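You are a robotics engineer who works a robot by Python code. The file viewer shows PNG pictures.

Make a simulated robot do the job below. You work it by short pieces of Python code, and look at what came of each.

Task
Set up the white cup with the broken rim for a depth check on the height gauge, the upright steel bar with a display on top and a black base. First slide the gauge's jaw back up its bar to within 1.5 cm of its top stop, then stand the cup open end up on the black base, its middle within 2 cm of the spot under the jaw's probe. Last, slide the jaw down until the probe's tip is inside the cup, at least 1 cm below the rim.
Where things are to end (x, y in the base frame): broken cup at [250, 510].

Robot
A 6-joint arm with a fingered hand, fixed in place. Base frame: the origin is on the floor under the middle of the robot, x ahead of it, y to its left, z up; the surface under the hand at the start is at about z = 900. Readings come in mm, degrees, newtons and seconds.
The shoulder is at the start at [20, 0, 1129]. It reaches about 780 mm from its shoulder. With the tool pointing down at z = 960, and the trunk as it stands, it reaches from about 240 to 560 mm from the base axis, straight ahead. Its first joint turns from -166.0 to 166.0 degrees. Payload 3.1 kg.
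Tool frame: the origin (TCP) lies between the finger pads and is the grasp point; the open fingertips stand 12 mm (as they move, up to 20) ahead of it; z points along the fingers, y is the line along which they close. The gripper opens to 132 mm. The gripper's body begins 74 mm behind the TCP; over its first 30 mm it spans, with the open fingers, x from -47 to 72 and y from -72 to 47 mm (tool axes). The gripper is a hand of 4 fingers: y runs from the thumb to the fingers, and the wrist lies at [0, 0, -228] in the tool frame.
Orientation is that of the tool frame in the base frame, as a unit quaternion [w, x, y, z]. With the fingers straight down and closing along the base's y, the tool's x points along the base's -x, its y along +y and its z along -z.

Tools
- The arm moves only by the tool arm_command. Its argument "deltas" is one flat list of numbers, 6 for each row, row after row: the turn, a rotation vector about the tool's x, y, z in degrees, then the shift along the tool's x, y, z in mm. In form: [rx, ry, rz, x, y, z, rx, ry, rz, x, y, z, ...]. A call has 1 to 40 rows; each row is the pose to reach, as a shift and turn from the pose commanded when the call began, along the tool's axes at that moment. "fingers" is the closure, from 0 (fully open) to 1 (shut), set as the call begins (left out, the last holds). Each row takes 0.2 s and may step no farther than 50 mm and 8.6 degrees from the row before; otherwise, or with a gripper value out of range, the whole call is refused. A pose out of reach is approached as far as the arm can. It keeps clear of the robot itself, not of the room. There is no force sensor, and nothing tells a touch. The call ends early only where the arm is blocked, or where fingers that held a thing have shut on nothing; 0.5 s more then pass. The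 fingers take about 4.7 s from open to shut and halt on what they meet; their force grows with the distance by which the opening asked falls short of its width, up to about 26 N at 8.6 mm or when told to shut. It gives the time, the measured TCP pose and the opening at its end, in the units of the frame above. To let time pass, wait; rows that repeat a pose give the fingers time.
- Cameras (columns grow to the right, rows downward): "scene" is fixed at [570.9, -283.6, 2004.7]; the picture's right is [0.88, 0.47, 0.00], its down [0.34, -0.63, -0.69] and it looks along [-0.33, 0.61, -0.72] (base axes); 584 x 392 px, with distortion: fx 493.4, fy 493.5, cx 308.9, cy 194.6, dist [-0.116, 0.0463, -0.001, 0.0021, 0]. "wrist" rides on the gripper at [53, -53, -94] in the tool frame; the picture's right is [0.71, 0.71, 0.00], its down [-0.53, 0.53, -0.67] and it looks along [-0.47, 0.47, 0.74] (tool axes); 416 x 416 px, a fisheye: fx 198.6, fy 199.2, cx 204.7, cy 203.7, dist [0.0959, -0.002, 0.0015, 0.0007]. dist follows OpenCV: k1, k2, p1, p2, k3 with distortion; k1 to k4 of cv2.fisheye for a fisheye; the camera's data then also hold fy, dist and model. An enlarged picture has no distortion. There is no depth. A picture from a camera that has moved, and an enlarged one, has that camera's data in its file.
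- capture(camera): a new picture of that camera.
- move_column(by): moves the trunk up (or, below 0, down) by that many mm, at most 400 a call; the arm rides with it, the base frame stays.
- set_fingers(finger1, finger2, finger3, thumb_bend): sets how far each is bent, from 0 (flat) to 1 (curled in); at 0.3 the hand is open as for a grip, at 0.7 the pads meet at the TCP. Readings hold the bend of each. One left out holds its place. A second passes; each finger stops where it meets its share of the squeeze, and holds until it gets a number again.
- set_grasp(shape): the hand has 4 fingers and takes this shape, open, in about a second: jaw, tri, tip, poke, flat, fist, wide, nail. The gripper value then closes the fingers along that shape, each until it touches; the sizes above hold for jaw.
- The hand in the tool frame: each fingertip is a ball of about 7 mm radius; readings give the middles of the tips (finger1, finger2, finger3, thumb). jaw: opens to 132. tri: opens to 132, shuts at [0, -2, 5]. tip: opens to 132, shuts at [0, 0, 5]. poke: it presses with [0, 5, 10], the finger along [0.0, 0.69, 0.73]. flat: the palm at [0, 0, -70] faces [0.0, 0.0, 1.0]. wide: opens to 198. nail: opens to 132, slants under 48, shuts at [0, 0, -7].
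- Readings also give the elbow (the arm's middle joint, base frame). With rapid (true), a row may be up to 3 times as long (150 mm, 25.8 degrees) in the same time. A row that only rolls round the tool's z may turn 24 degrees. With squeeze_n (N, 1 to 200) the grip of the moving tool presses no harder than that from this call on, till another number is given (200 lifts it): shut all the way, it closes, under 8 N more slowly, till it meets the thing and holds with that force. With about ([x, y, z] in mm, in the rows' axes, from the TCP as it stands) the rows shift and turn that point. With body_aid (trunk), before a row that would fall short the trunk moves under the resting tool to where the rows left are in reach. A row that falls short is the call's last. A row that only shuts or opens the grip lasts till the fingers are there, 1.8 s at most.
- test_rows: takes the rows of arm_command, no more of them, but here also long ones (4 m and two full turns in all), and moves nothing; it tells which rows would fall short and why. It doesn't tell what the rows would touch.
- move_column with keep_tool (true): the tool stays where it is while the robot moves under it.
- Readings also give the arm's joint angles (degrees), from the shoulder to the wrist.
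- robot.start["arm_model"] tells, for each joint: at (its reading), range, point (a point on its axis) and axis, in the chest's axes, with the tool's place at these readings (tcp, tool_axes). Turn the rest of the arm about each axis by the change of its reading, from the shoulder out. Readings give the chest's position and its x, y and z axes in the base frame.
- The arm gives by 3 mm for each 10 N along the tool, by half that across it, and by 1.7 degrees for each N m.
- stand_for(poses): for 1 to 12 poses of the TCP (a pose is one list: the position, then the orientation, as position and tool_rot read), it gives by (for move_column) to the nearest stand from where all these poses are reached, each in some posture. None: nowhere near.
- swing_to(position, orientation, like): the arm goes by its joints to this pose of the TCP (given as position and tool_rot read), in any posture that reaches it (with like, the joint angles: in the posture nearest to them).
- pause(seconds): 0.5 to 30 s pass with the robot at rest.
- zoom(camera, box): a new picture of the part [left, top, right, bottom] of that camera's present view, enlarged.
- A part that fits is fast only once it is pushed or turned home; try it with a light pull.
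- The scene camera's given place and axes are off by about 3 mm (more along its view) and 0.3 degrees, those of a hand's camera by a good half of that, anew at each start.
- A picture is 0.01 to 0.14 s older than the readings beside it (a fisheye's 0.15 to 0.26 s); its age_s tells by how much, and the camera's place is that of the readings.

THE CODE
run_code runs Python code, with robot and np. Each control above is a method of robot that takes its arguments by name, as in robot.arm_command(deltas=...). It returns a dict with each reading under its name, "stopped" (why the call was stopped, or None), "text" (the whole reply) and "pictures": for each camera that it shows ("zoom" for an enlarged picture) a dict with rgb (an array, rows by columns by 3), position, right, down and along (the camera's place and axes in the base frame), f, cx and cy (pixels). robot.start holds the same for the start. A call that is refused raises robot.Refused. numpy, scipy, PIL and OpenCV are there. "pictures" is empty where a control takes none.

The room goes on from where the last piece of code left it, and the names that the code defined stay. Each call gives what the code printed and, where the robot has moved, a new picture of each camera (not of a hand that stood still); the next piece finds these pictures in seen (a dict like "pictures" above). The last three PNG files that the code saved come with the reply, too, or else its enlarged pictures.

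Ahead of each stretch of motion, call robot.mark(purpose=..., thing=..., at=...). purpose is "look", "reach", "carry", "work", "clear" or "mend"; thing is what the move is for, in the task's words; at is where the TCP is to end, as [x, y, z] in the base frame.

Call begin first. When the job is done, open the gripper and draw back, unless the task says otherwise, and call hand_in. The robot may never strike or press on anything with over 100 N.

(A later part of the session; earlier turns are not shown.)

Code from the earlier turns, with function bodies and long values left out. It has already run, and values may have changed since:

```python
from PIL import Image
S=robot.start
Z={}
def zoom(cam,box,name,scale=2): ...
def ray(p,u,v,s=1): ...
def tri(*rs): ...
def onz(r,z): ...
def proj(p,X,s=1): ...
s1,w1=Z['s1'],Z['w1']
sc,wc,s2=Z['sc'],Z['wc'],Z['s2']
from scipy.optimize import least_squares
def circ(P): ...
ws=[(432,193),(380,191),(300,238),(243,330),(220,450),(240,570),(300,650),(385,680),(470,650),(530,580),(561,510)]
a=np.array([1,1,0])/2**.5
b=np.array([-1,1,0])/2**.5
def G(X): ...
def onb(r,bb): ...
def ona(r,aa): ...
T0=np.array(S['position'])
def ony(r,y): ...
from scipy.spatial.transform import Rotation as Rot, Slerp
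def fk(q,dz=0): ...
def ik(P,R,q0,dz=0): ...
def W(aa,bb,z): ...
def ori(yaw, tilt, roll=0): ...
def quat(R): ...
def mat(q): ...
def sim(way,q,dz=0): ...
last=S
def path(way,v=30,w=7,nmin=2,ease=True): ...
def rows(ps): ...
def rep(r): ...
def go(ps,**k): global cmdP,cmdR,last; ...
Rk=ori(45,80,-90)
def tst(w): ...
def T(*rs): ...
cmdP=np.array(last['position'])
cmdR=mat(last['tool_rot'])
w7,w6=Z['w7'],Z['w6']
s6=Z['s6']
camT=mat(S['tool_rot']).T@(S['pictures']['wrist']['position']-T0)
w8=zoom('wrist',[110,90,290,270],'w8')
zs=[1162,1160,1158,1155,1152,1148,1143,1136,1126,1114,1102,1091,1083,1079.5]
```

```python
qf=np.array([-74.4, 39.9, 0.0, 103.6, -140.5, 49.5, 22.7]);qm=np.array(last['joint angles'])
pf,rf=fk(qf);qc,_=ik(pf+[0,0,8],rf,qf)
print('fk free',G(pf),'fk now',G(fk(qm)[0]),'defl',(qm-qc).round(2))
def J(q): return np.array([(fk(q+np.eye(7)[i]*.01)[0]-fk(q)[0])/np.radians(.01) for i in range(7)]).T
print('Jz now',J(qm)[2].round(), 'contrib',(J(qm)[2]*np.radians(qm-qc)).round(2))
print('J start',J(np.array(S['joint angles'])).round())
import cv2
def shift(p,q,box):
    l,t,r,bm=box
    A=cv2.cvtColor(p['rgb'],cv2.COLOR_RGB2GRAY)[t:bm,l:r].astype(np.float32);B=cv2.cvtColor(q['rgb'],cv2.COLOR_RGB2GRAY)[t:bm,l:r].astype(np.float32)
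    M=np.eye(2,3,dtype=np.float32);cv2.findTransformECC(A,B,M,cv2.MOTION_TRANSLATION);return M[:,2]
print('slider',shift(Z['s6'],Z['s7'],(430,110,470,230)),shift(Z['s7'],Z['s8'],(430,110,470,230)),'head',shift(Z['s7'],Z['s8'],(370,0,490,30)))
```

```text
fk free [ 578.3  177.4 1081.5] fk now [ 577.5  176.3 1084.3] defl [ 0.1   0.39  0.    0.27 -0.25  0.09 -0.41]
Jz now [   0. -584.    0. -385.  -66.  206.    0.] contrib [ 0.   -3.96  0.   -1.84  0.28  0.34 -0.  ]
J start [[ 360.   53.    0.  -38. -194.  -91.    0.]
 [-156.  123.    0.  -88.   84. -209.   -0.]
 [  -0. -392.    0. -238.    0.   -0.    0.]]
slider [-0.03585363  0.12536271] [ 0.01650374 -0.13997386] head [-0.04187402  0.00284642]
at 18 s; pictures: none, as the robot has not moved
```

```python
robot.mark(purpose='work',thing="gauge's jaw",at=W(580,178,1095).round().tolist())
go([(W(579.5,178,z),Rk) for z in (1090,1092.5,1094.5)])
zoom('scene',[330,175,410,235],'s9')
zoom('wrist',[130,100,290,260],'w11');
print('slider',shift(Z['s6'],Z['s9'],(430,110,470,230)),'head',shift(Z['s6'],Z['s9'],(370,0,490,30)))
qm=np.array(last['joint angles']);qc,_=ik(pf+[0,0,15],rf,qf);print((qm-qc).round(2))
```

```text
t 18.4 stopped None pos [ 285.9  537.1 1083.1] G [ 581.9  177.6 1083.1] err [  2.4  -0.4 -11.4] rot err [-1.22  0.46  0.29] gap 17.2 [0.66, 0.64, 0.68, 0.66] [-74.4, 38.2, 0.0, 104.4, -139.7, 47.9, 21.1] [-254.0, 131.0]
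 tips [[585.0, 167.2, 1071.5], [583.9, 189.7, 1069.9], [586.9, 185.3, 1089.7], [586.0, 170.8, 1089.9]] [[15.0, 0.4, 5.2], [0.2, 17.4, 4.5], [-10.7, 0.1, 3.6], [-0.3, -10.1, 2.6]]
s9 (391, 584, 3) 3203.7 -106.3 127.5
w11 (416, 416, 3) 462.2 192.8 273.2
slider [ 0.02245404 -0.02250941] head [ 0.26642507 -0.06378932]
[-0.    0.51  0.    0.79 -0.45  0.08  0.29]
at 18 s; pictures: scene, wrist, s9.png, w11.png
```

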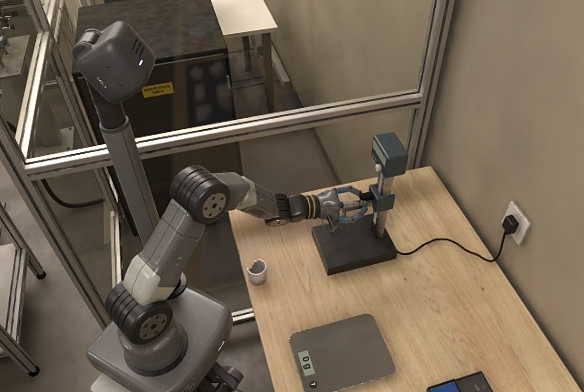

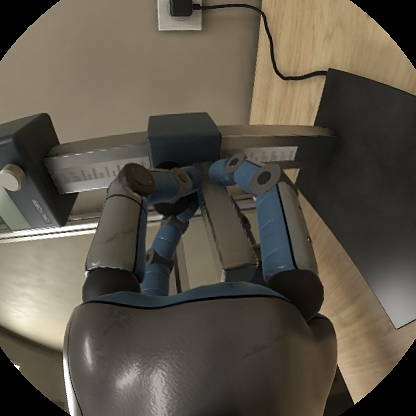

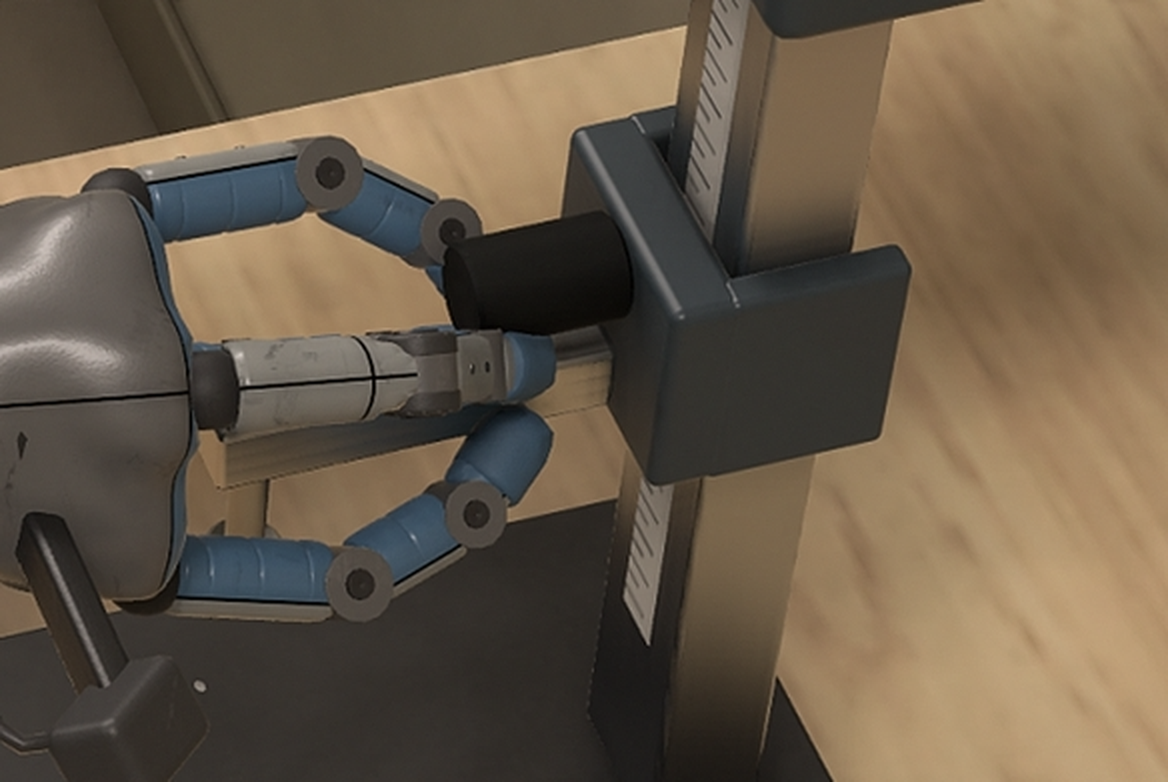

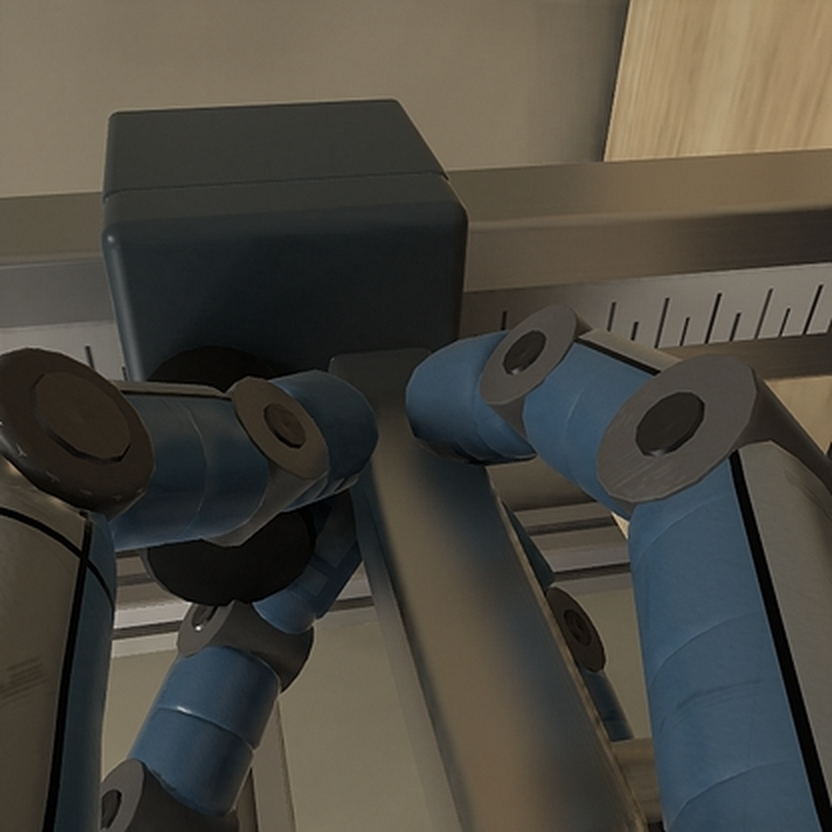

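```python
def cup_pose(cen,zs,yaw,roll,tilt=30,c=25,hf=36):
    R=ori(yaw,tilt,roll);f=np.array([np.cos(np.radians(yaw)),np.sin(np.radians(yaw)),0])
    h=hf-32.3*np.sin(np.radians(tilt))
    return np.array([cen[0],cen[1],zs+h])-c*f-5*R[:,2],R,f
spot=W(533,178,0)
for roll in (-90,0):
  for yaw in (140,150):
    C,Rc,fc=cup_pose([95,315],900,yaw,roll);Pp,Rp,fp=cup_pose(spot,943,yaw-28,roll)
    way=[(W(579.5,178,1080),Rk),(W(495,178,1085),Rk),(C+[0,0,70]-20*fc,Rc),(C,Rc),(C+[0,0,65],Rc),(Pp+[0,0,15]-70*fp,Rp),(Pp,Rp),(Pp-90*fp+[0,0,15],Rp),(W(490,178,1125),Rk),(W(581,178,1107),Rk)]
    print(roll,yaw);sim(way,last['joint angles']);print(tst(way))
```

```text
-90 140
[ 495.  178. 1085.] [ -82.   30.    0.  123. -137.   59.   26.] 0.0 j5 -140.0 -137.0 j6 50.0 j7 23.0 26.0
[294.1 108.2 994.2] [ -47.   14.    0.  129. -317.   48.   99.] 0.0 j5 -317.0 -146.0 j6 34.0 j7 28.0 99.0
[292.3 128.2 924.2] [ -51.   27.    0.  130. -303.   37.   85.] 0.0 j5 -317.0 -303.0 j6 37.0 j7 85.0 99.0
[292.3 128.2 989.2] [ -51.   15.    0.  129. -315.   45.  101.] 0.0 j5 -315.0 -304.0 j6 37.0 j7 86.0 101.0
[494.9  88.3 982.2] [ -45.   40.    0.   88. -321.   47.  132.] 0.0 j5 -321.0 -315.0 j6 45.0 j7 102.0 132.0
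[522.3 152.7 967.2] [ -53.   48.    0.   77. -323.   46.  141.] 0.0 j5 -323.0 -321.0 j6 46.0 j7 132.0 141.0
[487.1  69.8 982.2] [ -42.   39.    0.   90. -320.   47.  129.] 0.0 j5 -323.0 -320.0 j6 46.0 j7 129.0 140.0
[ 490.  178. 1125.] [ -82.   23.    0.  123. -133.   54.   20.] 0.0 j5 -313.0 -133.0 j6 22.0 j7 20.0 126.0
[ 581.  178. 1107.] [ -74.   37.    0.  103. -138.   46.   19.] 0.0 j5 -138.0 -133.0 j6 46.0 j7 19.0 20.0
would fall short: row 3, 4, 5, 6, 7, 8, 9 (row 3: joint 4 at its end (1 is at the shoulder); short by 186.0 mm and 84.0 degrees; another posture of the arm reaches the last pose; with body_aid the robot looks for a place from which the rows are in reach)
-90 150
[ 495.  178. 1085.] [ -82.   30.    0.  123. -137.   59.   26.] 0.0 j5 -140.0 -137.0 j6 50.0 j7 23.0 26.0
[302.2 109.7 994.2] [ -47.   19.    0.  122. -322.   53.   96.] 0.0 j5 -322.0 -148.0 j6 37.0 j7 29.0 96.0
[297.  129.  924.2] [ -51.   30.    0.  124. -312.   42.   85.] 0.0 j5 -322.0 -312.0 j6 42.0 j7 85.0 95.0
[297.  129.  989.2] [ -51.   19.    0.  123. -320.   51.   97.] 0.0 j5 -320.0 -313.0 j6 42.0 j7 86.0 97.0
[511.1  83.  982.2] [ -43.   47.    0.   75. -324.   58.  127.] 0.0 j5 -324.0 -321.0 j6 51.0 j7 98.0 127.0
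[526.8 151.2 967.2] [ -51.   53.    0.   67. -325.   55.  135.] 0.0 j5 -325.0 -324.0 j6 55.0 j7 128.0 135.0
[506.6  63.5 982.2] [ -41.   46.    0.   76. -324.   58.  125.] 0.0 j5 -325.0 -324.0 j6 55.0 j7 125.0 134.0
[ 490.  178. 1125.] [ -82.   23.    0.  123. -133.   54.   20.] 0.0 j5 -318.0 -133.0 j6 25.0 j7 20.0 123.0
[ 581.  178. 1107.] [ -74.   37.    0.  103. -138.   46.   19.] 0.0 j5 -138.0 -133.0 j6 46.0 j7 19.0 20.0
would fall short: row 3, 4, 5, 6, 7, 8, 9 (row 3: joint 4 at its end (1 is at the shoulder); short by 185.0 mm and 94.0 degrees; another posture of the arm reaches the last pose; with body_aid the robot looks for a place from which the rows are in reach)
0 140
[ 495.  178. 1085.] [ -82.   30.    0.  123. -137.   59.   26.] 0.0 j5 -140.0 -137.0 j6 50.0 j7 23.0 26.0
[294.1 108.2 994.2] [ -47.   14.    0.  129. -317.   48.  189.] 0.0 j5 -317.0 -137.0 j6 5.0 j7 27.0 189.0
[292.3 128.2 924.2] [ -51.   27.    0.  130. -303.   37.  175.] 0.0 j5 -317.0 -303.0 j6 37.0 j7 175.0 189.0
[292.3 128.2 989.2] [ -51.   15.    0.  129. -315.   45.  191.] 0.0 j5 -315.0 -304.0 j6 37.0 j7 176.0 191.0
[494.9  88.3 982.2] [ -45.   40.    0.   88. -321.   47.  222.] 0.0 j5 -321.0 -315.0 j6 45.0 j7 192.0 222.0
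[522.3 152.7 967.2] [ -53.   48.    0.   77. -323.   46.  231.] 0.0 j5 -323.0 -321.0 j6 46.0 j7 222.0 231.0
[487.1  69.8 982.2] [ -42.   39.    0.   90. -320.   47.  219.] 0.0 j5 -323.0 -320.0 j6 46.0 j7 219.0 230.0
[ 490.  178. 1125.] [ -82.   23.    0.  123. -313.  -54.  200.] 0.0 j5 -321.0 -306.0 j6 -54.0 j7 200.0 217.0
[ 581.  178. 1107.] [ -74.   37.    0.  103. -318.  -46.  199.] 0.0 j5 -318.0 -313.0 j6 -54.0 j7 199.0 200.0
would fall short: row 3, 9 (row 3: joint 4 at its end (1 is at the shoulder); short by 122.0 mm and 46.0 degrees; another posture of the arm reaches the last pose; with body_aid the robot looks for a place from which the rows are in reach)
0 150
[ 495.  178. 1085.] [ -82.   30.    0.  123. -137.   59.   26.] 0.0 j5 -140.0 -137.0 j6 50.0 j7 23.0 26.0
[302.2 109.7 994.2] [ -47.   19.    0.  122. -322.   53.  186.] 0.0 j5 -322.0 -138.0 j6 6.0 j7 27.0 186.0
[297.  129.  924.2] [ -51.   30.    0.  124. -312.   42.  175.] 0.0 j5 -322.0 -312.0 j6 42.0 j7 175.0 185.0
[297.  129.  989.2] [ -51.   19.    0.  123. -320.   51.  187.] 0.0 j5 -320.0 -313.0 j6 42.0 j7 176.0 187.0
[511.1  83.  982.2] [ -43.   47.    0.   75. -324.   58.  217.] 0.0 j5 -324.0 -321.0 j6 51.0 j7 188.0 217.0
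[526.8 151.2 967.2] [ -51.   53.    0.   67. -325.   55.  225.] 0.0 j5 -325.0 -324.0 j6 55.0 j7 217.0 225.0
[506.6  63.5 982.2] [ -41.   46.    0.   76. -324.   58.  215.] 0.0 j5 -325.0 -324.0 j6 55.0 j7 215.0 224.0
[ 490.  178. 1125.] [ -82.   23.    0.  123. -313.  -54.  200.] 0.0 j5 -323.0 -298.0 j6 -54.0 j7 185.0 212.0
[ 581.  178. 1107.] [ -74.   37.    0.  103. -318.  -46.  199.] 0.0 j5 -318.0 -313.0 j6 -54.0 j7 199.0 200.0
would fall short: row 3 (row 3: joint 4 at its end (1 is at the shoulder); short by 129.0 mm and 52.0 degrees; another posture of the arm reaches the last pose; with body_aid the robot looks for a place from which the rows are in reach)
at 18 s; pictures: scene, wrist
```

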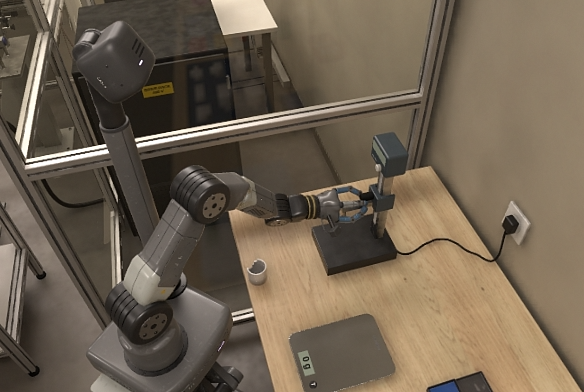

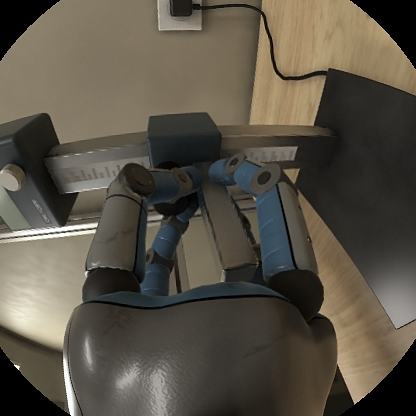

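```python
C,Rc,fc=cup_pose([95,315],900,143,-90);Pp,Rp,fp=cup_pose(spot,943,116,-90)
way=[(W(579.5,178,1082.5),Rk),(W(497,178,1085),Rk),(W(420,160,1045),ori(60,25,-90)),(C+[0,0,52]-12*fc,Rc),(C,Rc),(C+[0,0,65],Rc),(Pp+[0,0,15]-50*a,Rp),(Pp,Rp),(Pp-55*fp+[0,0,20],Rp),(W(450,140,1050),ori(70,25,-90)),(W(490,178,1120),Rk),(W(581,178,1107),Rk)]
sim(way,last['joint angles']);print(tst(way))
```

```text
[ 497.  178. 1085.] [ -82.   30.    0.  122. -137.   59.   26.] 0.0 j5 -140.0 -137.0 j6 50.0 j7 22.0 26.0
[ 420.  160. 1045.] [ -70.   16.    0.  110.   -9.   30. -118.] 0.0 j5 -136.0 -9.0 j6 15.0 j7 -118.0 24.0
[295.4 116.4 976.2] [ -48.   18.    0.  128.   44.   46. -264.] 0.0 j5 -2.0 48.0 j6 24.0 j7 -264.0 -130.0
[293.7 128.3 924.2] [ -51.   28.    0.  129.   54.   38. -275.] 0.0 j5 45.0 54.0 j6 38.0 j7 -275.0 -265.0
[293.7 128.3 989.2] [ -51.   16.    0.  127.   43.   47. -260.] 0.0 j5 43.0 53.0 j6 39.0 j7 -274.0 -260.0
[474.  152.  982.2] [ -53.   38.    0.   91.   40.   44. -226.] 0.0 j5 40.0 44.0 j6 44.0 j7 -258.0 -226.0
[524.  152.  967.2] [ -52.   49.    0.   73.   36.   49. -221.] 0.0 j5 36.0 40.0 j6 44.0 j7 -226.0 -221.0
[506.1 100.  987.2] [ -46.   43.    0.   81.   37.   51. -228.] 0.0 j5 36.0 37.0 j6 49.0 j7 -228.0 -222.0
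[ 450.  140. 1050.] [ -63.   19.    0.  104.    6.   32. -146.] 0.0 j5 6.0 37.0 j6 31.0 j7 -224.0 -146.0
[ 490.  178. 1120.] [ -82.   23.    0.  123. -133.   55.   21.] 0.0 j5 -133.0 3.0 j6 9.0 j7 -142.0 21.0
[ 581.  178. 1107.] [ -74.   37.    0.  103. -138.   46.   19.] 0.0 j5 -138.0 -134.0 j6 46.0 j7 19.0 21.0
would fall short: row 4, 5, 6, 7, 8, 9, 10 (row 4: joint 6 at its end (1 is at the shoulder); short by 108.0 mm and 63.0 degrees; another posture of the arm reaches the last pose; with body_aid the robot looks for a place from which the rows are in reach)
at 18 s; pictures: scene, wrist
```

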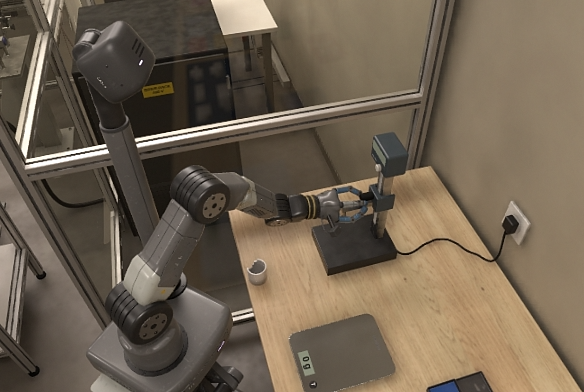

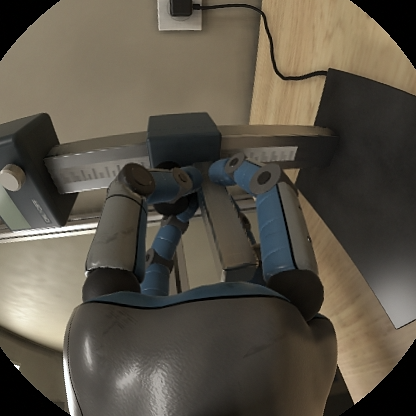

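```python
qA,_=ik(W(497,178,1085),Rk,[-82,30,0,122,-137,59,26])
preC=C+[0,0,55]-10*fc
qB,_=ik(preC,Rc,[-48,18,0,128,-136,-46,-84]);print(qA.round(),qB.round())
tipsT=np.array([[25,0,5],[0,25,5],[-57,0,5],[0,-57,5]])
for t in np.linspace(0,1,13):
    p,r=fk(qA+(qB-qA)*t);print(G(p),[G(p+r@x).round().tolist() for x in tipsT],G(p+r@camT).round())
def jpath(qA,qB,PA,PB,n,lift=0):
    out=[]
    wt=np.ones(n);wt[0]=wt[-1]=.4;wt[1]=wt[-2]=.75
    for t in np.cumsum(wt)/wt.sum():
        q=qA+(qB-qA)*t;Pt=PA+(PB-PA)*t+[0,0,lift*np.sin(np.pi*t)]
        def f(x):
            qq=q.copy();qq[[0,1,3]]=x;return fk(qq)[0]-Pt
        q[[0,1,3]]=least_squares(f,q[[0,1,3]]).x
        out.append(fk(q));
    return out
ps=[(W(x,178,z),Rk) for x,z in ((572,1082.5),(555,1082.5),(533,1083),(512,1084),(497,1085))]+jpath(qA,qB,W(497,178,1085),preC,20)
print([round(np.degrees(Rot.from_matrix(x[1].T@y[1]).magnitude()),1) for x,y in zip(ps[:-1],ps[1:])])
print(tst(ps+[(C,Rc),(C+[0,0,65],Rc),(Pp+[0,0,15]-50*a,Rp),(Pp,Rp),(Pp-55*fp+[0,0,20],Rp)]))
```

```text
[ -82.   30.    0.  122. -137.   59.   26.] [ -49.   18.    0.  128. -136.  -46.  -83.]
[ 497.  178. 1085.] [[499.0, 160.0, 1067.0], [499.0, 196.0, 1067.0], [509.0, 218.0, 1124.0], [509.0, 138.0, 1124.0]] [ 404.  101. 1101.]
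[ 497.   165.6 1059.6] [[497.0, 146.0, 1044.0], [496.0, 181.0, 1039.0], [512.0, 211.0, 1091.0], [516.0, 132.0, 1101.0]] [ 411.   89. 1098.]
[ 492.5  154.2 1035.7] [[492.0, 132.0, 1022.0], [487.0, 166.0, 1014.0], [508.0, 204.0, 1059.0], [519.0, 127.0, 1078.0]] [ 417.   79. 1094.]
[ 483.6  144.  1014. ] [[484.0, 121.0, 1003.0], [475.0, 153.0, 992.0], [498.0, 197.0, 1030.0], [517.0, 124.0, 1055.0]] [ 423.   70. 1090.]
[470.9 135.2 994.9] [[472.0, 111.0, 986.0], [459.0, 141.0, 973.0], [481.0, 191.0, 1004.0], [511.0, 122.0, 1033.0]] [ 428.   64. 1084.]
[454.8 128.1 979. ] [[458.0, 104.0, 972.0], [440.0, 131.0, 959.0], [459.0, 185.0, 983.0], [500.0, 123.0, 1013.0]] [ 430.   60. 1077.]
[435.9 122.7 966.6] [[441.0, 99.0, 960.0], [418.0, 123.0, 948.0], [433.0, 180.0, 968.0], [485.0, 125.0, 996.0]] [ 431.   58. 1069.]
[414.7 118.9 958.1] [[423.0, 96.0, 952.0], [396.0, 116.0, 942.0], [404.0, 175.0, 958.0], [466.0, 129.0, 982.0]] [ 429.   58. 1062.]
[391.9 116.7 953.8] [[403.0, 95.0, 947.0], [372.0, 111.0, 939.0], [373.0, 171.0, 955.0], [443.0, 135.0, 973.0]] [ 424.   60. 1056.]
[368.  115.9 953.7] [[382.0, 96.0, 946.0], [348.0, 107.0, 940.0], [341.0, 166.0, 957.0], [417.0, 141.0, 969.0]] [ 416.   64. 1052.]
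[343.5 116.1 957.9] [[359.0, 99.0, 948.0], [325.0, 105.0, 945.0], [310.0, 162.0, 965.0], [389.0, 148.0, 972.0]] [ 406.   69. 1051.]
[319.1 117.1 966.5] [[337.0, 103.0, 955.0], [302.0, 104.0, 954.0], [279.0, 156.0, 978.0], [360.0, 155.0, 980.0]] [ 393.   75. 1054.]
[295.1 118.4 979.2] [[314.0, 108.0, 966.0], [279.0, 103.0, 966.0], [250.0, 150.0, 995.0], [330.0, 161.0, 995.0]] [ 378.   82. 1060.]
[np.float64(0.0), np.float64(0.0), np.float64(0.0), np.float64(0.0), np.float64(2.9), np.float64(5.4), np.float64(7.0), np.float64(6.8), np.float64(6.7), np.float64(6.6), np.float64(6.5), np.float64(6.4), np.float64(6.3), np.float64(6.3), np.float64(6.2), np.float64(6.2), np.float64(6.2), np.float64(6.2), np.float64(6.2), np.float64(6.2), np.float64(6.3), np.float64(6.4), np.float64(4.9), np.float64(2.6)]
every row is in reach
at 18 s; pictures: scene, wrist
```

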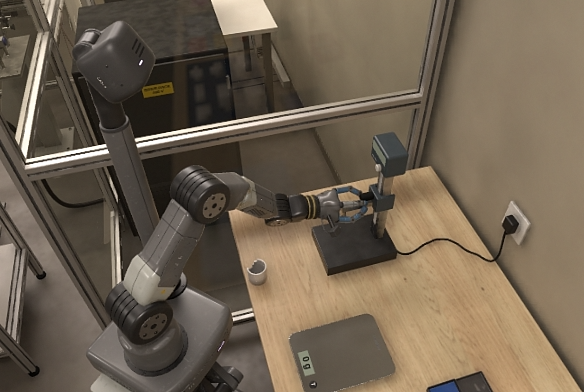

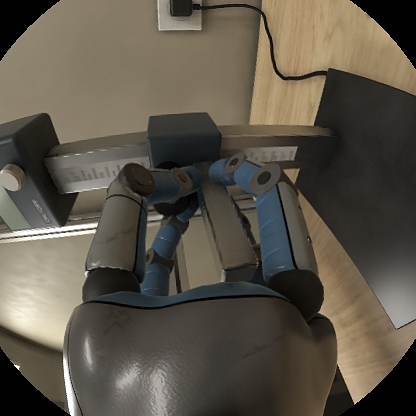

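```python
robot.mark(purpose='clear',thing="gauge's jaw",at=W(497,178,1085).round().tolist())
go([(W(579.5,178,z),Rk) for z in (1088,1083)])
r=robot.set_fingers(finger1=0.58,finger2=0.58,finger3=0.40,thumb_bend=0.40);rep(r)
zoom('scene',[330,175,410,235],'s10')
print('slider',shift(Z['s6'],Z['s10'],(430,110,470,230)))
```

```text
t 19.2 stopped None pos [ 285.9  537.2 1082.8] G [ 582.   177.7 1082.8] err [ 2.5 -0.3 -0.2] rot err [-0.22 -0.07  0.25] gap 17.2 [0.66, 0.64, 0.68, 0.66] [-74.3, 39.3, 0.0, 103.8, -140.6, 49.2, 22.2] [-254.0, 131.0]
 tips [[585.3, 167.3, 1071.2], [584.2, 189.8, 1069.7], [586.8, 185.4, 1089.5], [585.9, 170.8, 1089.6]] [[15.0, 0.4, 5.2], [0.2, 17.4, 4.5], [-10.7, 0.1, 3.6], [-0.3, -10.1, 2.6]]
t 20.9 stopped None pos [ 285.   534.3 1083.2] G [ 579.3  176.3 1083.2] err [-0.2 -1.7  0.2] rot err [ 0.06  0.08 -0.12] gap 47.4 [0.57, 0.57, 0.42, 0.43] [-74.4, 39.4, 0.0, 103.7, -140.2, 49.2, 22.1] [-254.0, 131.0]
 tips [[580.6, 156.7, 1062.7], [580.7, 195.3, 1063.1], [591.7, 213.2, 1118.2], [591.1, 136.5, 1121.6]] [[28.0, 0.2, 4.9], [0.4, 27.3, 4.8], [-52.0, 0.4, 6.0], [-0.2, -56.3, 5.0]]
s10 (391, 584, 3) 3203.7 -106.3 127.5
slider [ 0.01687556 -0.01198186]
at 21 s; pictures: scene, wrist, s10.png
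```

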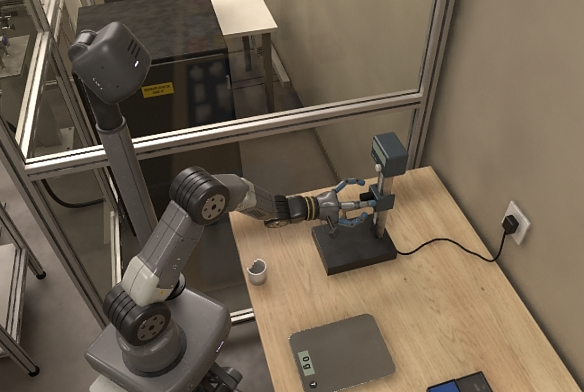

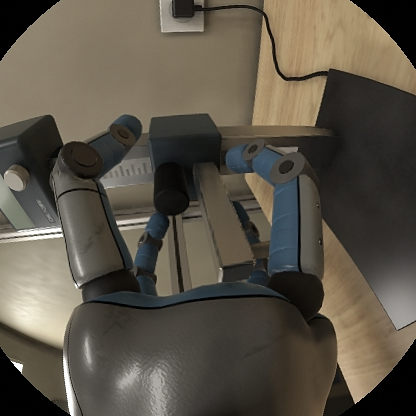

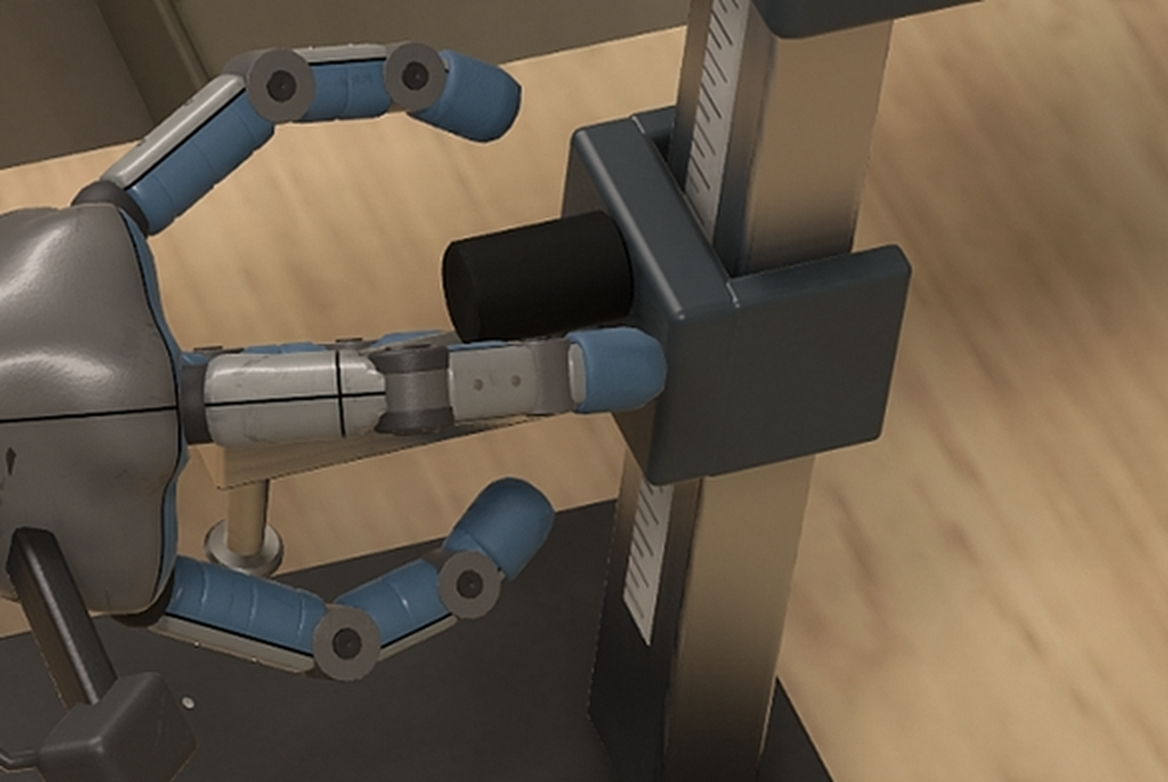

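```python
go([(W(x,178.5,z),Rk) for x,z in ((571,1083),(553,1083.5),(531,1084),(511,1084.5),(497,1085))],squeeze_n=12)
assert not last['stopped'] and last['bend'][3]<0.45
robot.mark(purpose='reach',thing='broken cup',at=C.round().tolist())
ps=jpath(qA,qB,W(497,178,1085),preC,19,lift=10)
print(tst(ps))
go(ps)
zoom('scene',[225,220,305,300],'s11')
zoom('wrist',[90,90,290,290],'w12');
```

```text
t 22.5 stopped None pos [ 224.7  476.3 1084.3] G [ 495.7  177.9 1084.3] err [-1.3 -0.6 -0.7] rot err [-0.01  0.01  0.  ] gap 48.4 [0.57, 0.57, 0.4, 0.42] [-81.7, 29.9, 0.0, 122.8, -136.5, 59.0, 26.4] [-254.0, 131.0]
 tips [[496.9, 157.4, 1063.8], [497.0, 196.9, 1064.2], [507.6, 217.8, 1122.5], [507.2, 137.9, 1122.6]] [[28.6, -0.4, 4.8], [0.4, 27.3, 4.8], [-56.3, 0.1, 5.1], [0.2, -56.4, 4.7]]
every row is in reach
t 26.7 stopped None pos [124.4 292.6 978.9] G [294.9 118.9 978.9] err [-0.3  0.5 -0.3] rot err [-0.04  0.   -0.28] gap 48.4 [0.57, 0.57, 0.4, 0.42] [-48.6, 17.6, 0.0, 128.1, -136.1, -46.0, -83.5] [-254.0, 131.0]
 tips [[317.2, 107.0, 964.8], [278.0, 101.9, 965.0], [250.4, 150.2, 994.4], [329.6, 160.8, 994.7]] [[28.6, -0.4, 4.8], [0.4, 27.3, 4.8], [-56.3, 0.1, 5.1], [0.2, -56.4, 4.7]]
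s11 (391, 584, 3) 2384.0 506.2 -123.0
w12 (416, 416, 3) 353.2 242.8 240.2
at 27 s; pictures: scene, wrist, s11.png, w12.png
```

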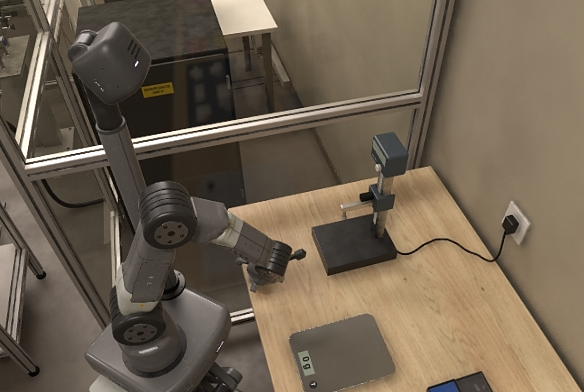

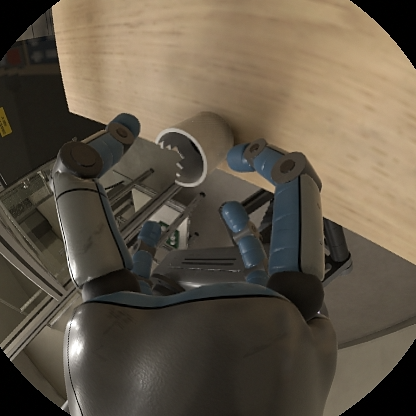

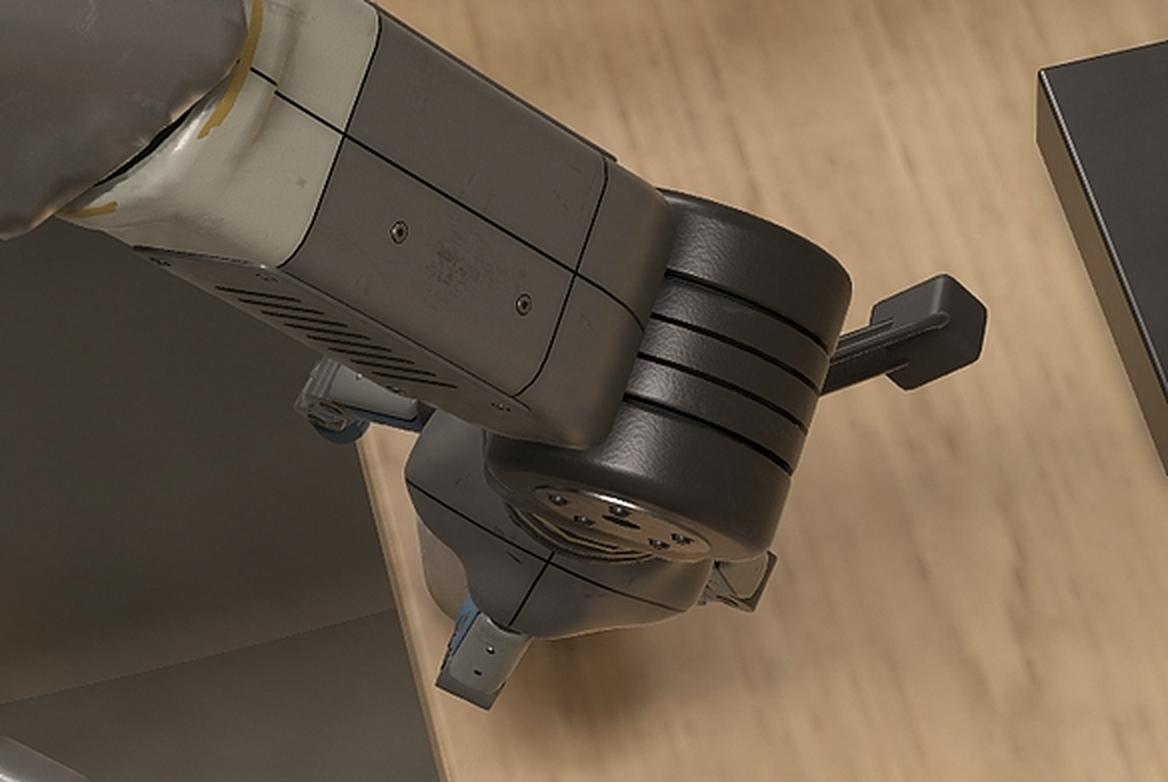

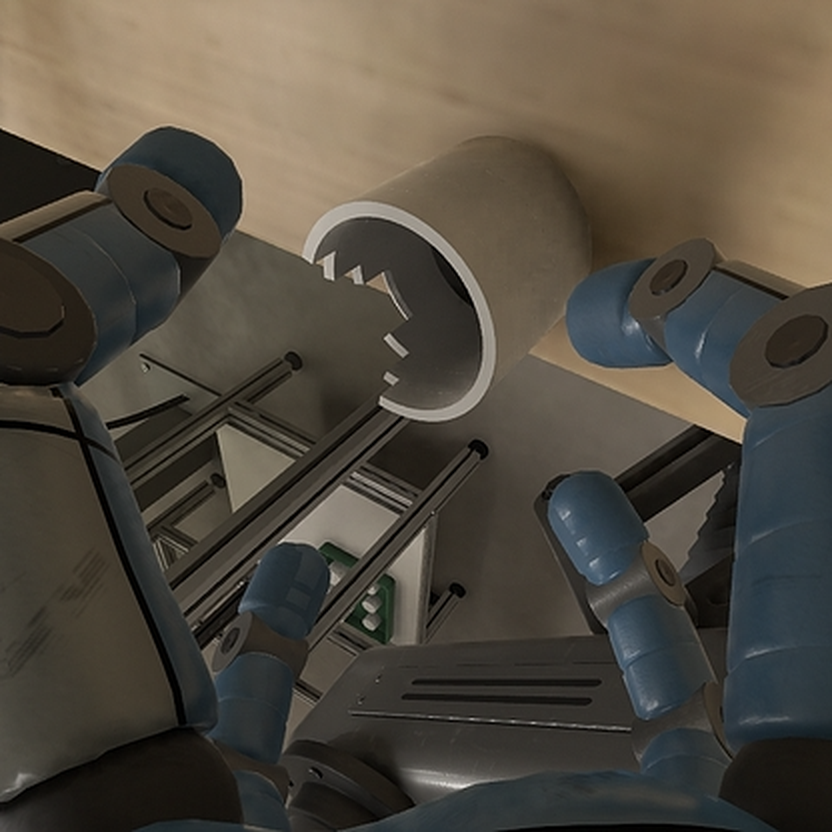

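```python
w12=Z['w12']
rs=[(303,256),(312,227),(335,207),(362,201),(400,208),(440,236),(472,275),(492,320),(496,360),(486,395),(462,416),(430,422),(400,416),(378,404)]
for z in (946,948,950,952): print(z,circ([onz(ray(w12,*p,2),z) for p in rs]),circ([onz(ray(wc,*p,2),z) for p in ws]))
print('A',tri(ray(w12,378,404,2),ray(wc,432,193,2)),'B',tri(ray(w12,303,257,2),ray(wc,561,510,2)))
from PIL import ImageDraw
def overlay(name,circs,out='ov.png'):
    p=Z[name];im=Image.open(name+'.png').convert('RGB');d=ImageDraw.Draw(im)
    for (cx,cy,z,r,col) in circs:
        for t in np.linspace(0,2*np.pi,60):
            u,v=proj(p,[cx+r*np.cos(t),cy+r*np.sin(t),z],2);d.ellipse([u-1.2,v-1.2,u+1.2,v+1.2],fill=col)
    im.save(out)
cc,_=circ([onz(ray(w12,*p,2),949) for p in rs])
overlay('w12',[(cc[0],cc[1],949,cc[2],'red'),(cc[0],cc[1],900,cc[2],'lime')])
```

```text
946 (array([ 86.4, 314.1,  26.9]), np.float64(0.29)) (array([ 95.1, 316. ,  25.8]), np.float64(0.35))
948 (array([ 88.5, 314.3,  26.4]), np.float64(0.23)) (array([ 95.2, 316. ,  25.6]), np.float64(0.37))
950 (array([ 90.7, 314.4,  26. ]), np.float64(0.23)) (array([ 95.4, 316. ,  25.5]), np.float64(0.36))
952 (array([ 92.8, 314.6,  25.5]), np.float64(0.28)) (array([ 95.5, 315.9,  25.4]), np.float64(0.37))
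A (array([ 75.4, 300.5, 954.7]), [0.3, 0.3]) B (array([ 82.8, 336.8, 954.6]), [0.9, 0.9])
at 27 s; pictures: ov.png
```

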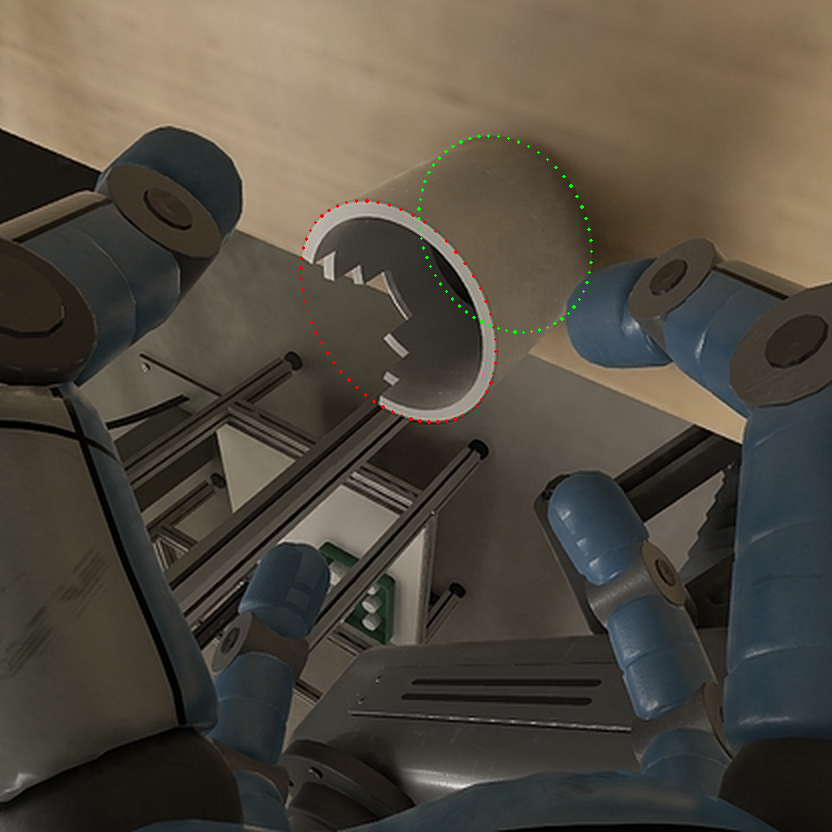

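```python
C,Rc,fc=cup_pose([94.7,315.2],905,143,-90,c=25,hf=38.5)
robot.mark(purpose='reach',thing='broken cup',at=C.round().tolist())
go(path([(C,Rc)],v=20))
zoom('wrist',[80,80,300,300],'w13')
overlay('w13',[(94.7,315.2,953,25.3,'red'),(94.7,315.2,905.5,25.3,'lime')])
```

```text
t 28.2 stopped None pos [116.3 298.1 931.3] G [293.  128.6 931.3] err [-0.6 -0.1 -0.4] rot err [-0.15 -0.    0.34] gap 48.4 [0.57, 0.57, 0.4, 0.42] [-50.7, 26.2, 0.0, 129.0, -127.6, -39.0, -93.2] [-254.0, 131.0]
 tips [[315.4, 116.8, 917.2], [276.3, 111.4, 917.4], [248.2, 159.4, 946.8], [327.3, 170.8, 947.0]] [[28.6, -0.4, 4.8], [0.4, 27.3, 4.8], [-56.3, 0.1, 5.1], [0.2, -56.4, 4.7]]
w13 (416, 416, 3) 310.5 240.5 238.3
at 28 s; pictures: scene, wrist, w13.png, ov.png
```

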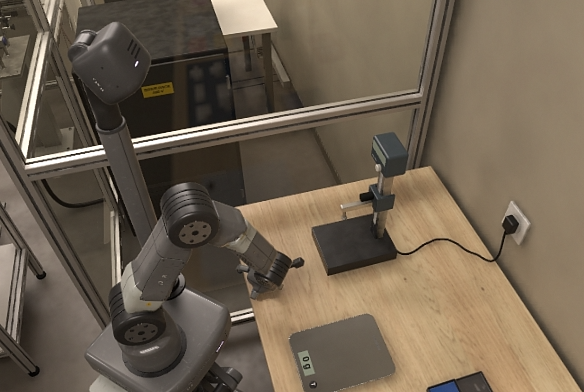

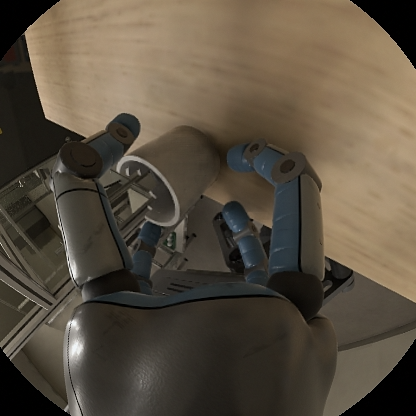

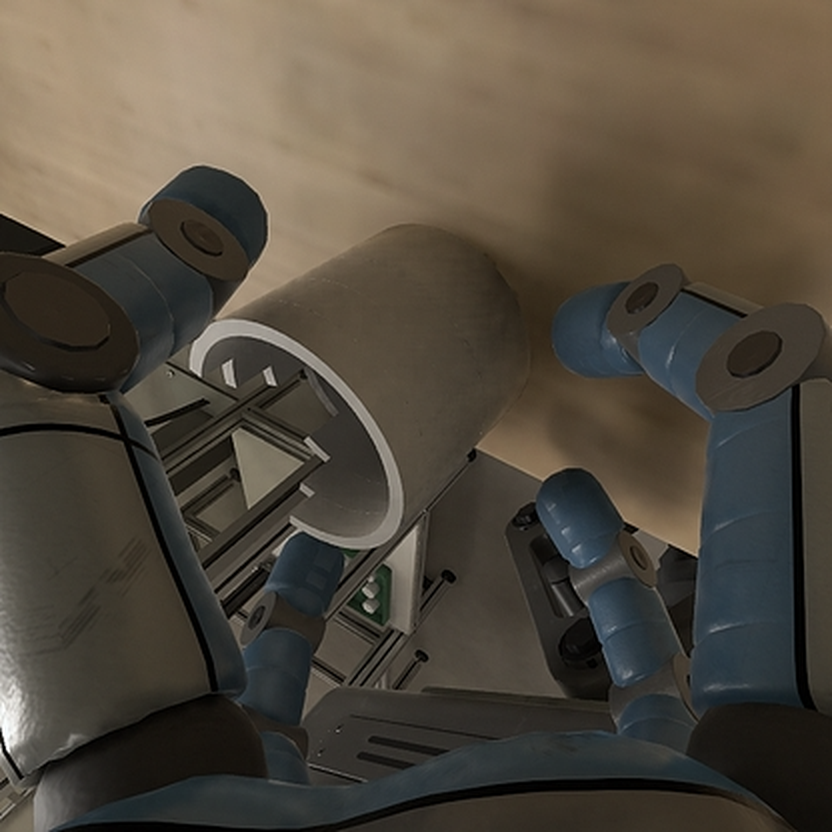

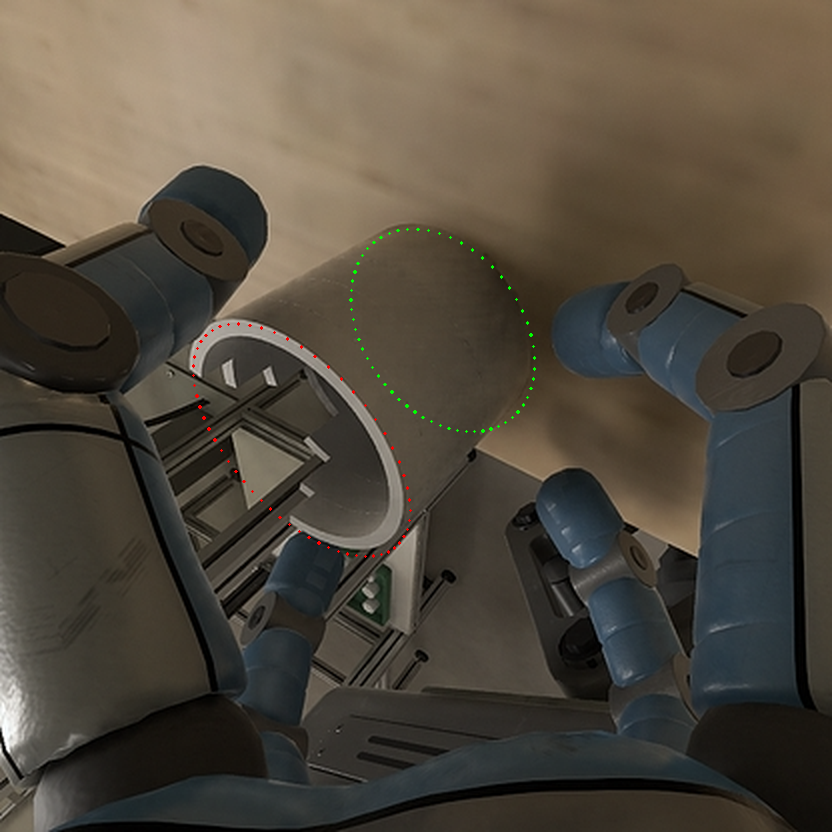

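```python
r=robot.set_fingers(finger3=0.52,thumb_bend=0.52);rep(r);last=r
zoom('wrist',[80,80,300,300],'w14')
overlay('w14',[(94.7,315.2,953,25.3,'red'),(94.7,315.2,905.5,25.3,'lime')])
```

```text
t 29.4 stopped None pos [117.3 297.5 932. ] G [293.3 127.4 932. ] err [-0.4 -1.3  0.3] rot err [-0.02  0.03  0.32] gap 30.5 [0.57, 0.57, 0.46, 0.53] [-50.6, 26.1, 0.0, 129.0, -127.6, -39.1, -93.2] [-254.0, 131.0]
 tips [[315.7, 115.7, 917.9], [276.6, 110.3, 918.1], [256.6, 154.3, 944.6], [314.6, 156.4, 939.6]] [[28.6, -0.4, 4.8], [0.4, 27.3, 4.8], [-46.9, -1.1, 5.1], [-0.5, -36.2, 6.2]]
w14 (416, 416, 3) 310.5 240.5 238.3
at 29 s; pictures: scene, wrist, w14.png, ov.png
```

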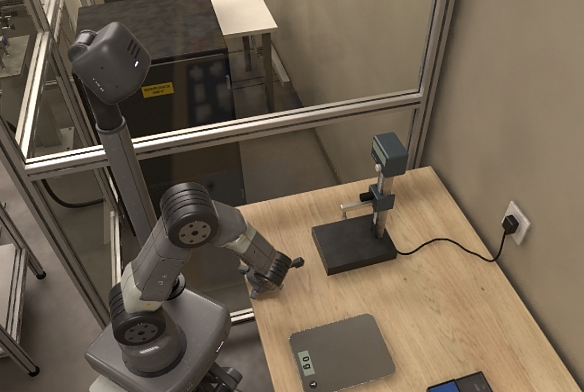

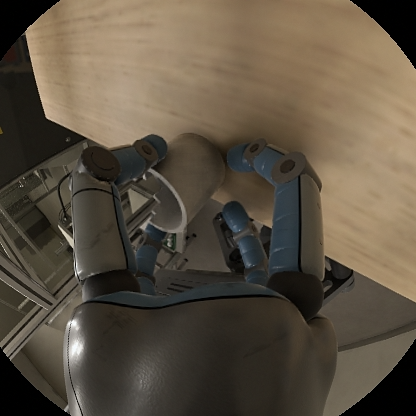

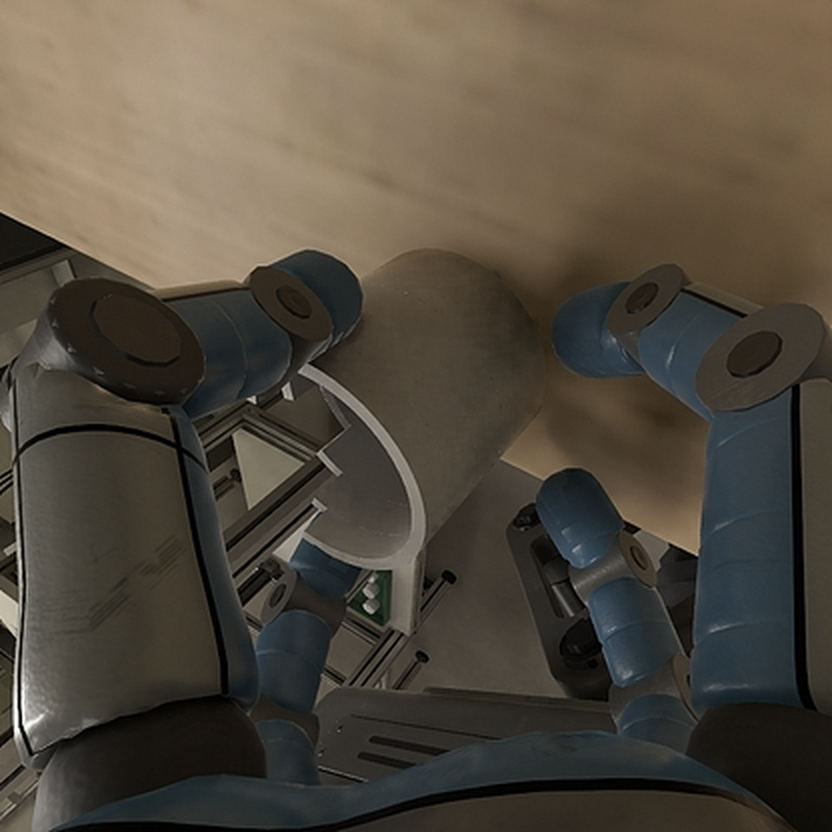

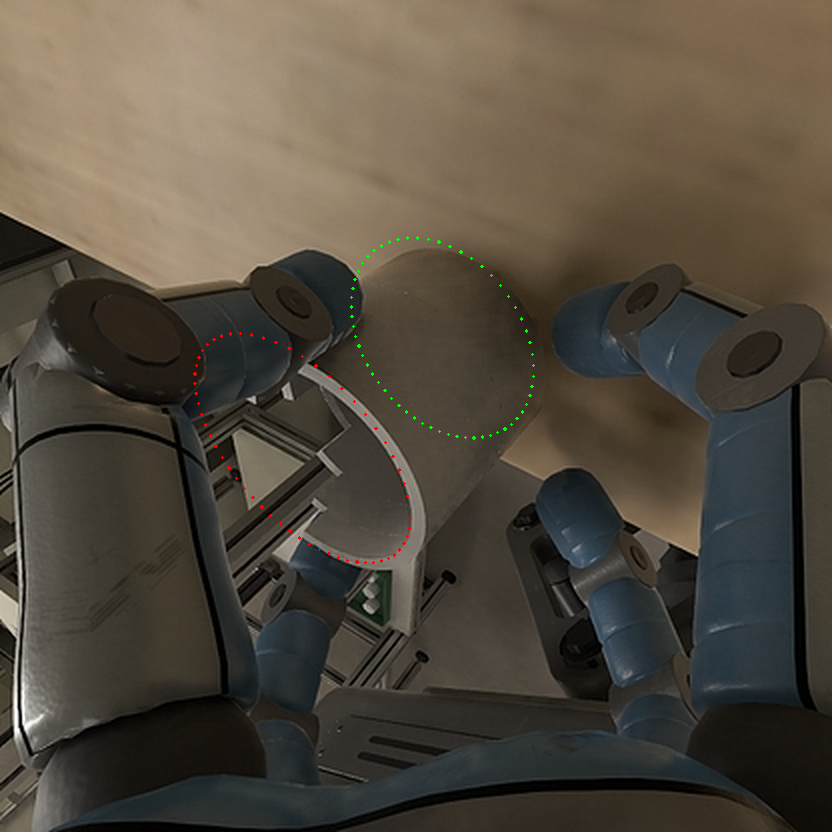

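```python
Pp,Rp,fp=cup_pose(spot,946,116,-90,c=25,hf=38.5)
robot.mark(purpose='carry',thing='broken cup',at=Pp.round().tolist())
stage=Pp-45*fp+[0,0,17]
ps=path([(C+[0,0,35]+5*a,Rc),(C+[0,0,65]+70*a-8*b,ori(135,30,-90)),(stage,Rp)],v=20)
print(len(ps),tst(ps))
go(ps)
zoom('wrist',[80,80,300,300],'w15')
zoom('scene',[300,190,400,280],'s12');
```

```text
15 every row is in reach
t 33.6 stopped None pos [283.9 437.5 989.3] G [510.1 108.6 989.3] err [ 0.7 -0.8 -0.4] rot err [-0.16  0.07  0.21] gap 28.0 [0.57, 0.57, 0.45, 0.54] [-46.8, 43.3, 0.0, 79.4, -143.7, -52.1, -45.9] [-254.0, 131.0]
 tips [[524.7, 87.9, 975.2], [487.4, 100.9, 975.4], [488.2, 149.7, 1002.7], [538.9, 122.2, 996.2]] [[28.6, -0.4, 4.8], [0.4, 27.3, 4.8], [-48.3, -0.2, 4.3], [0.2, -32.2, 5.0]]
w15 (416, 416, 3) 310.5 240.5 238.3
s12 (391, 584, 3) 2131.5 113.2 19.9
at 34 s; pictures: scene, wrist, w15.png, s12.png
```

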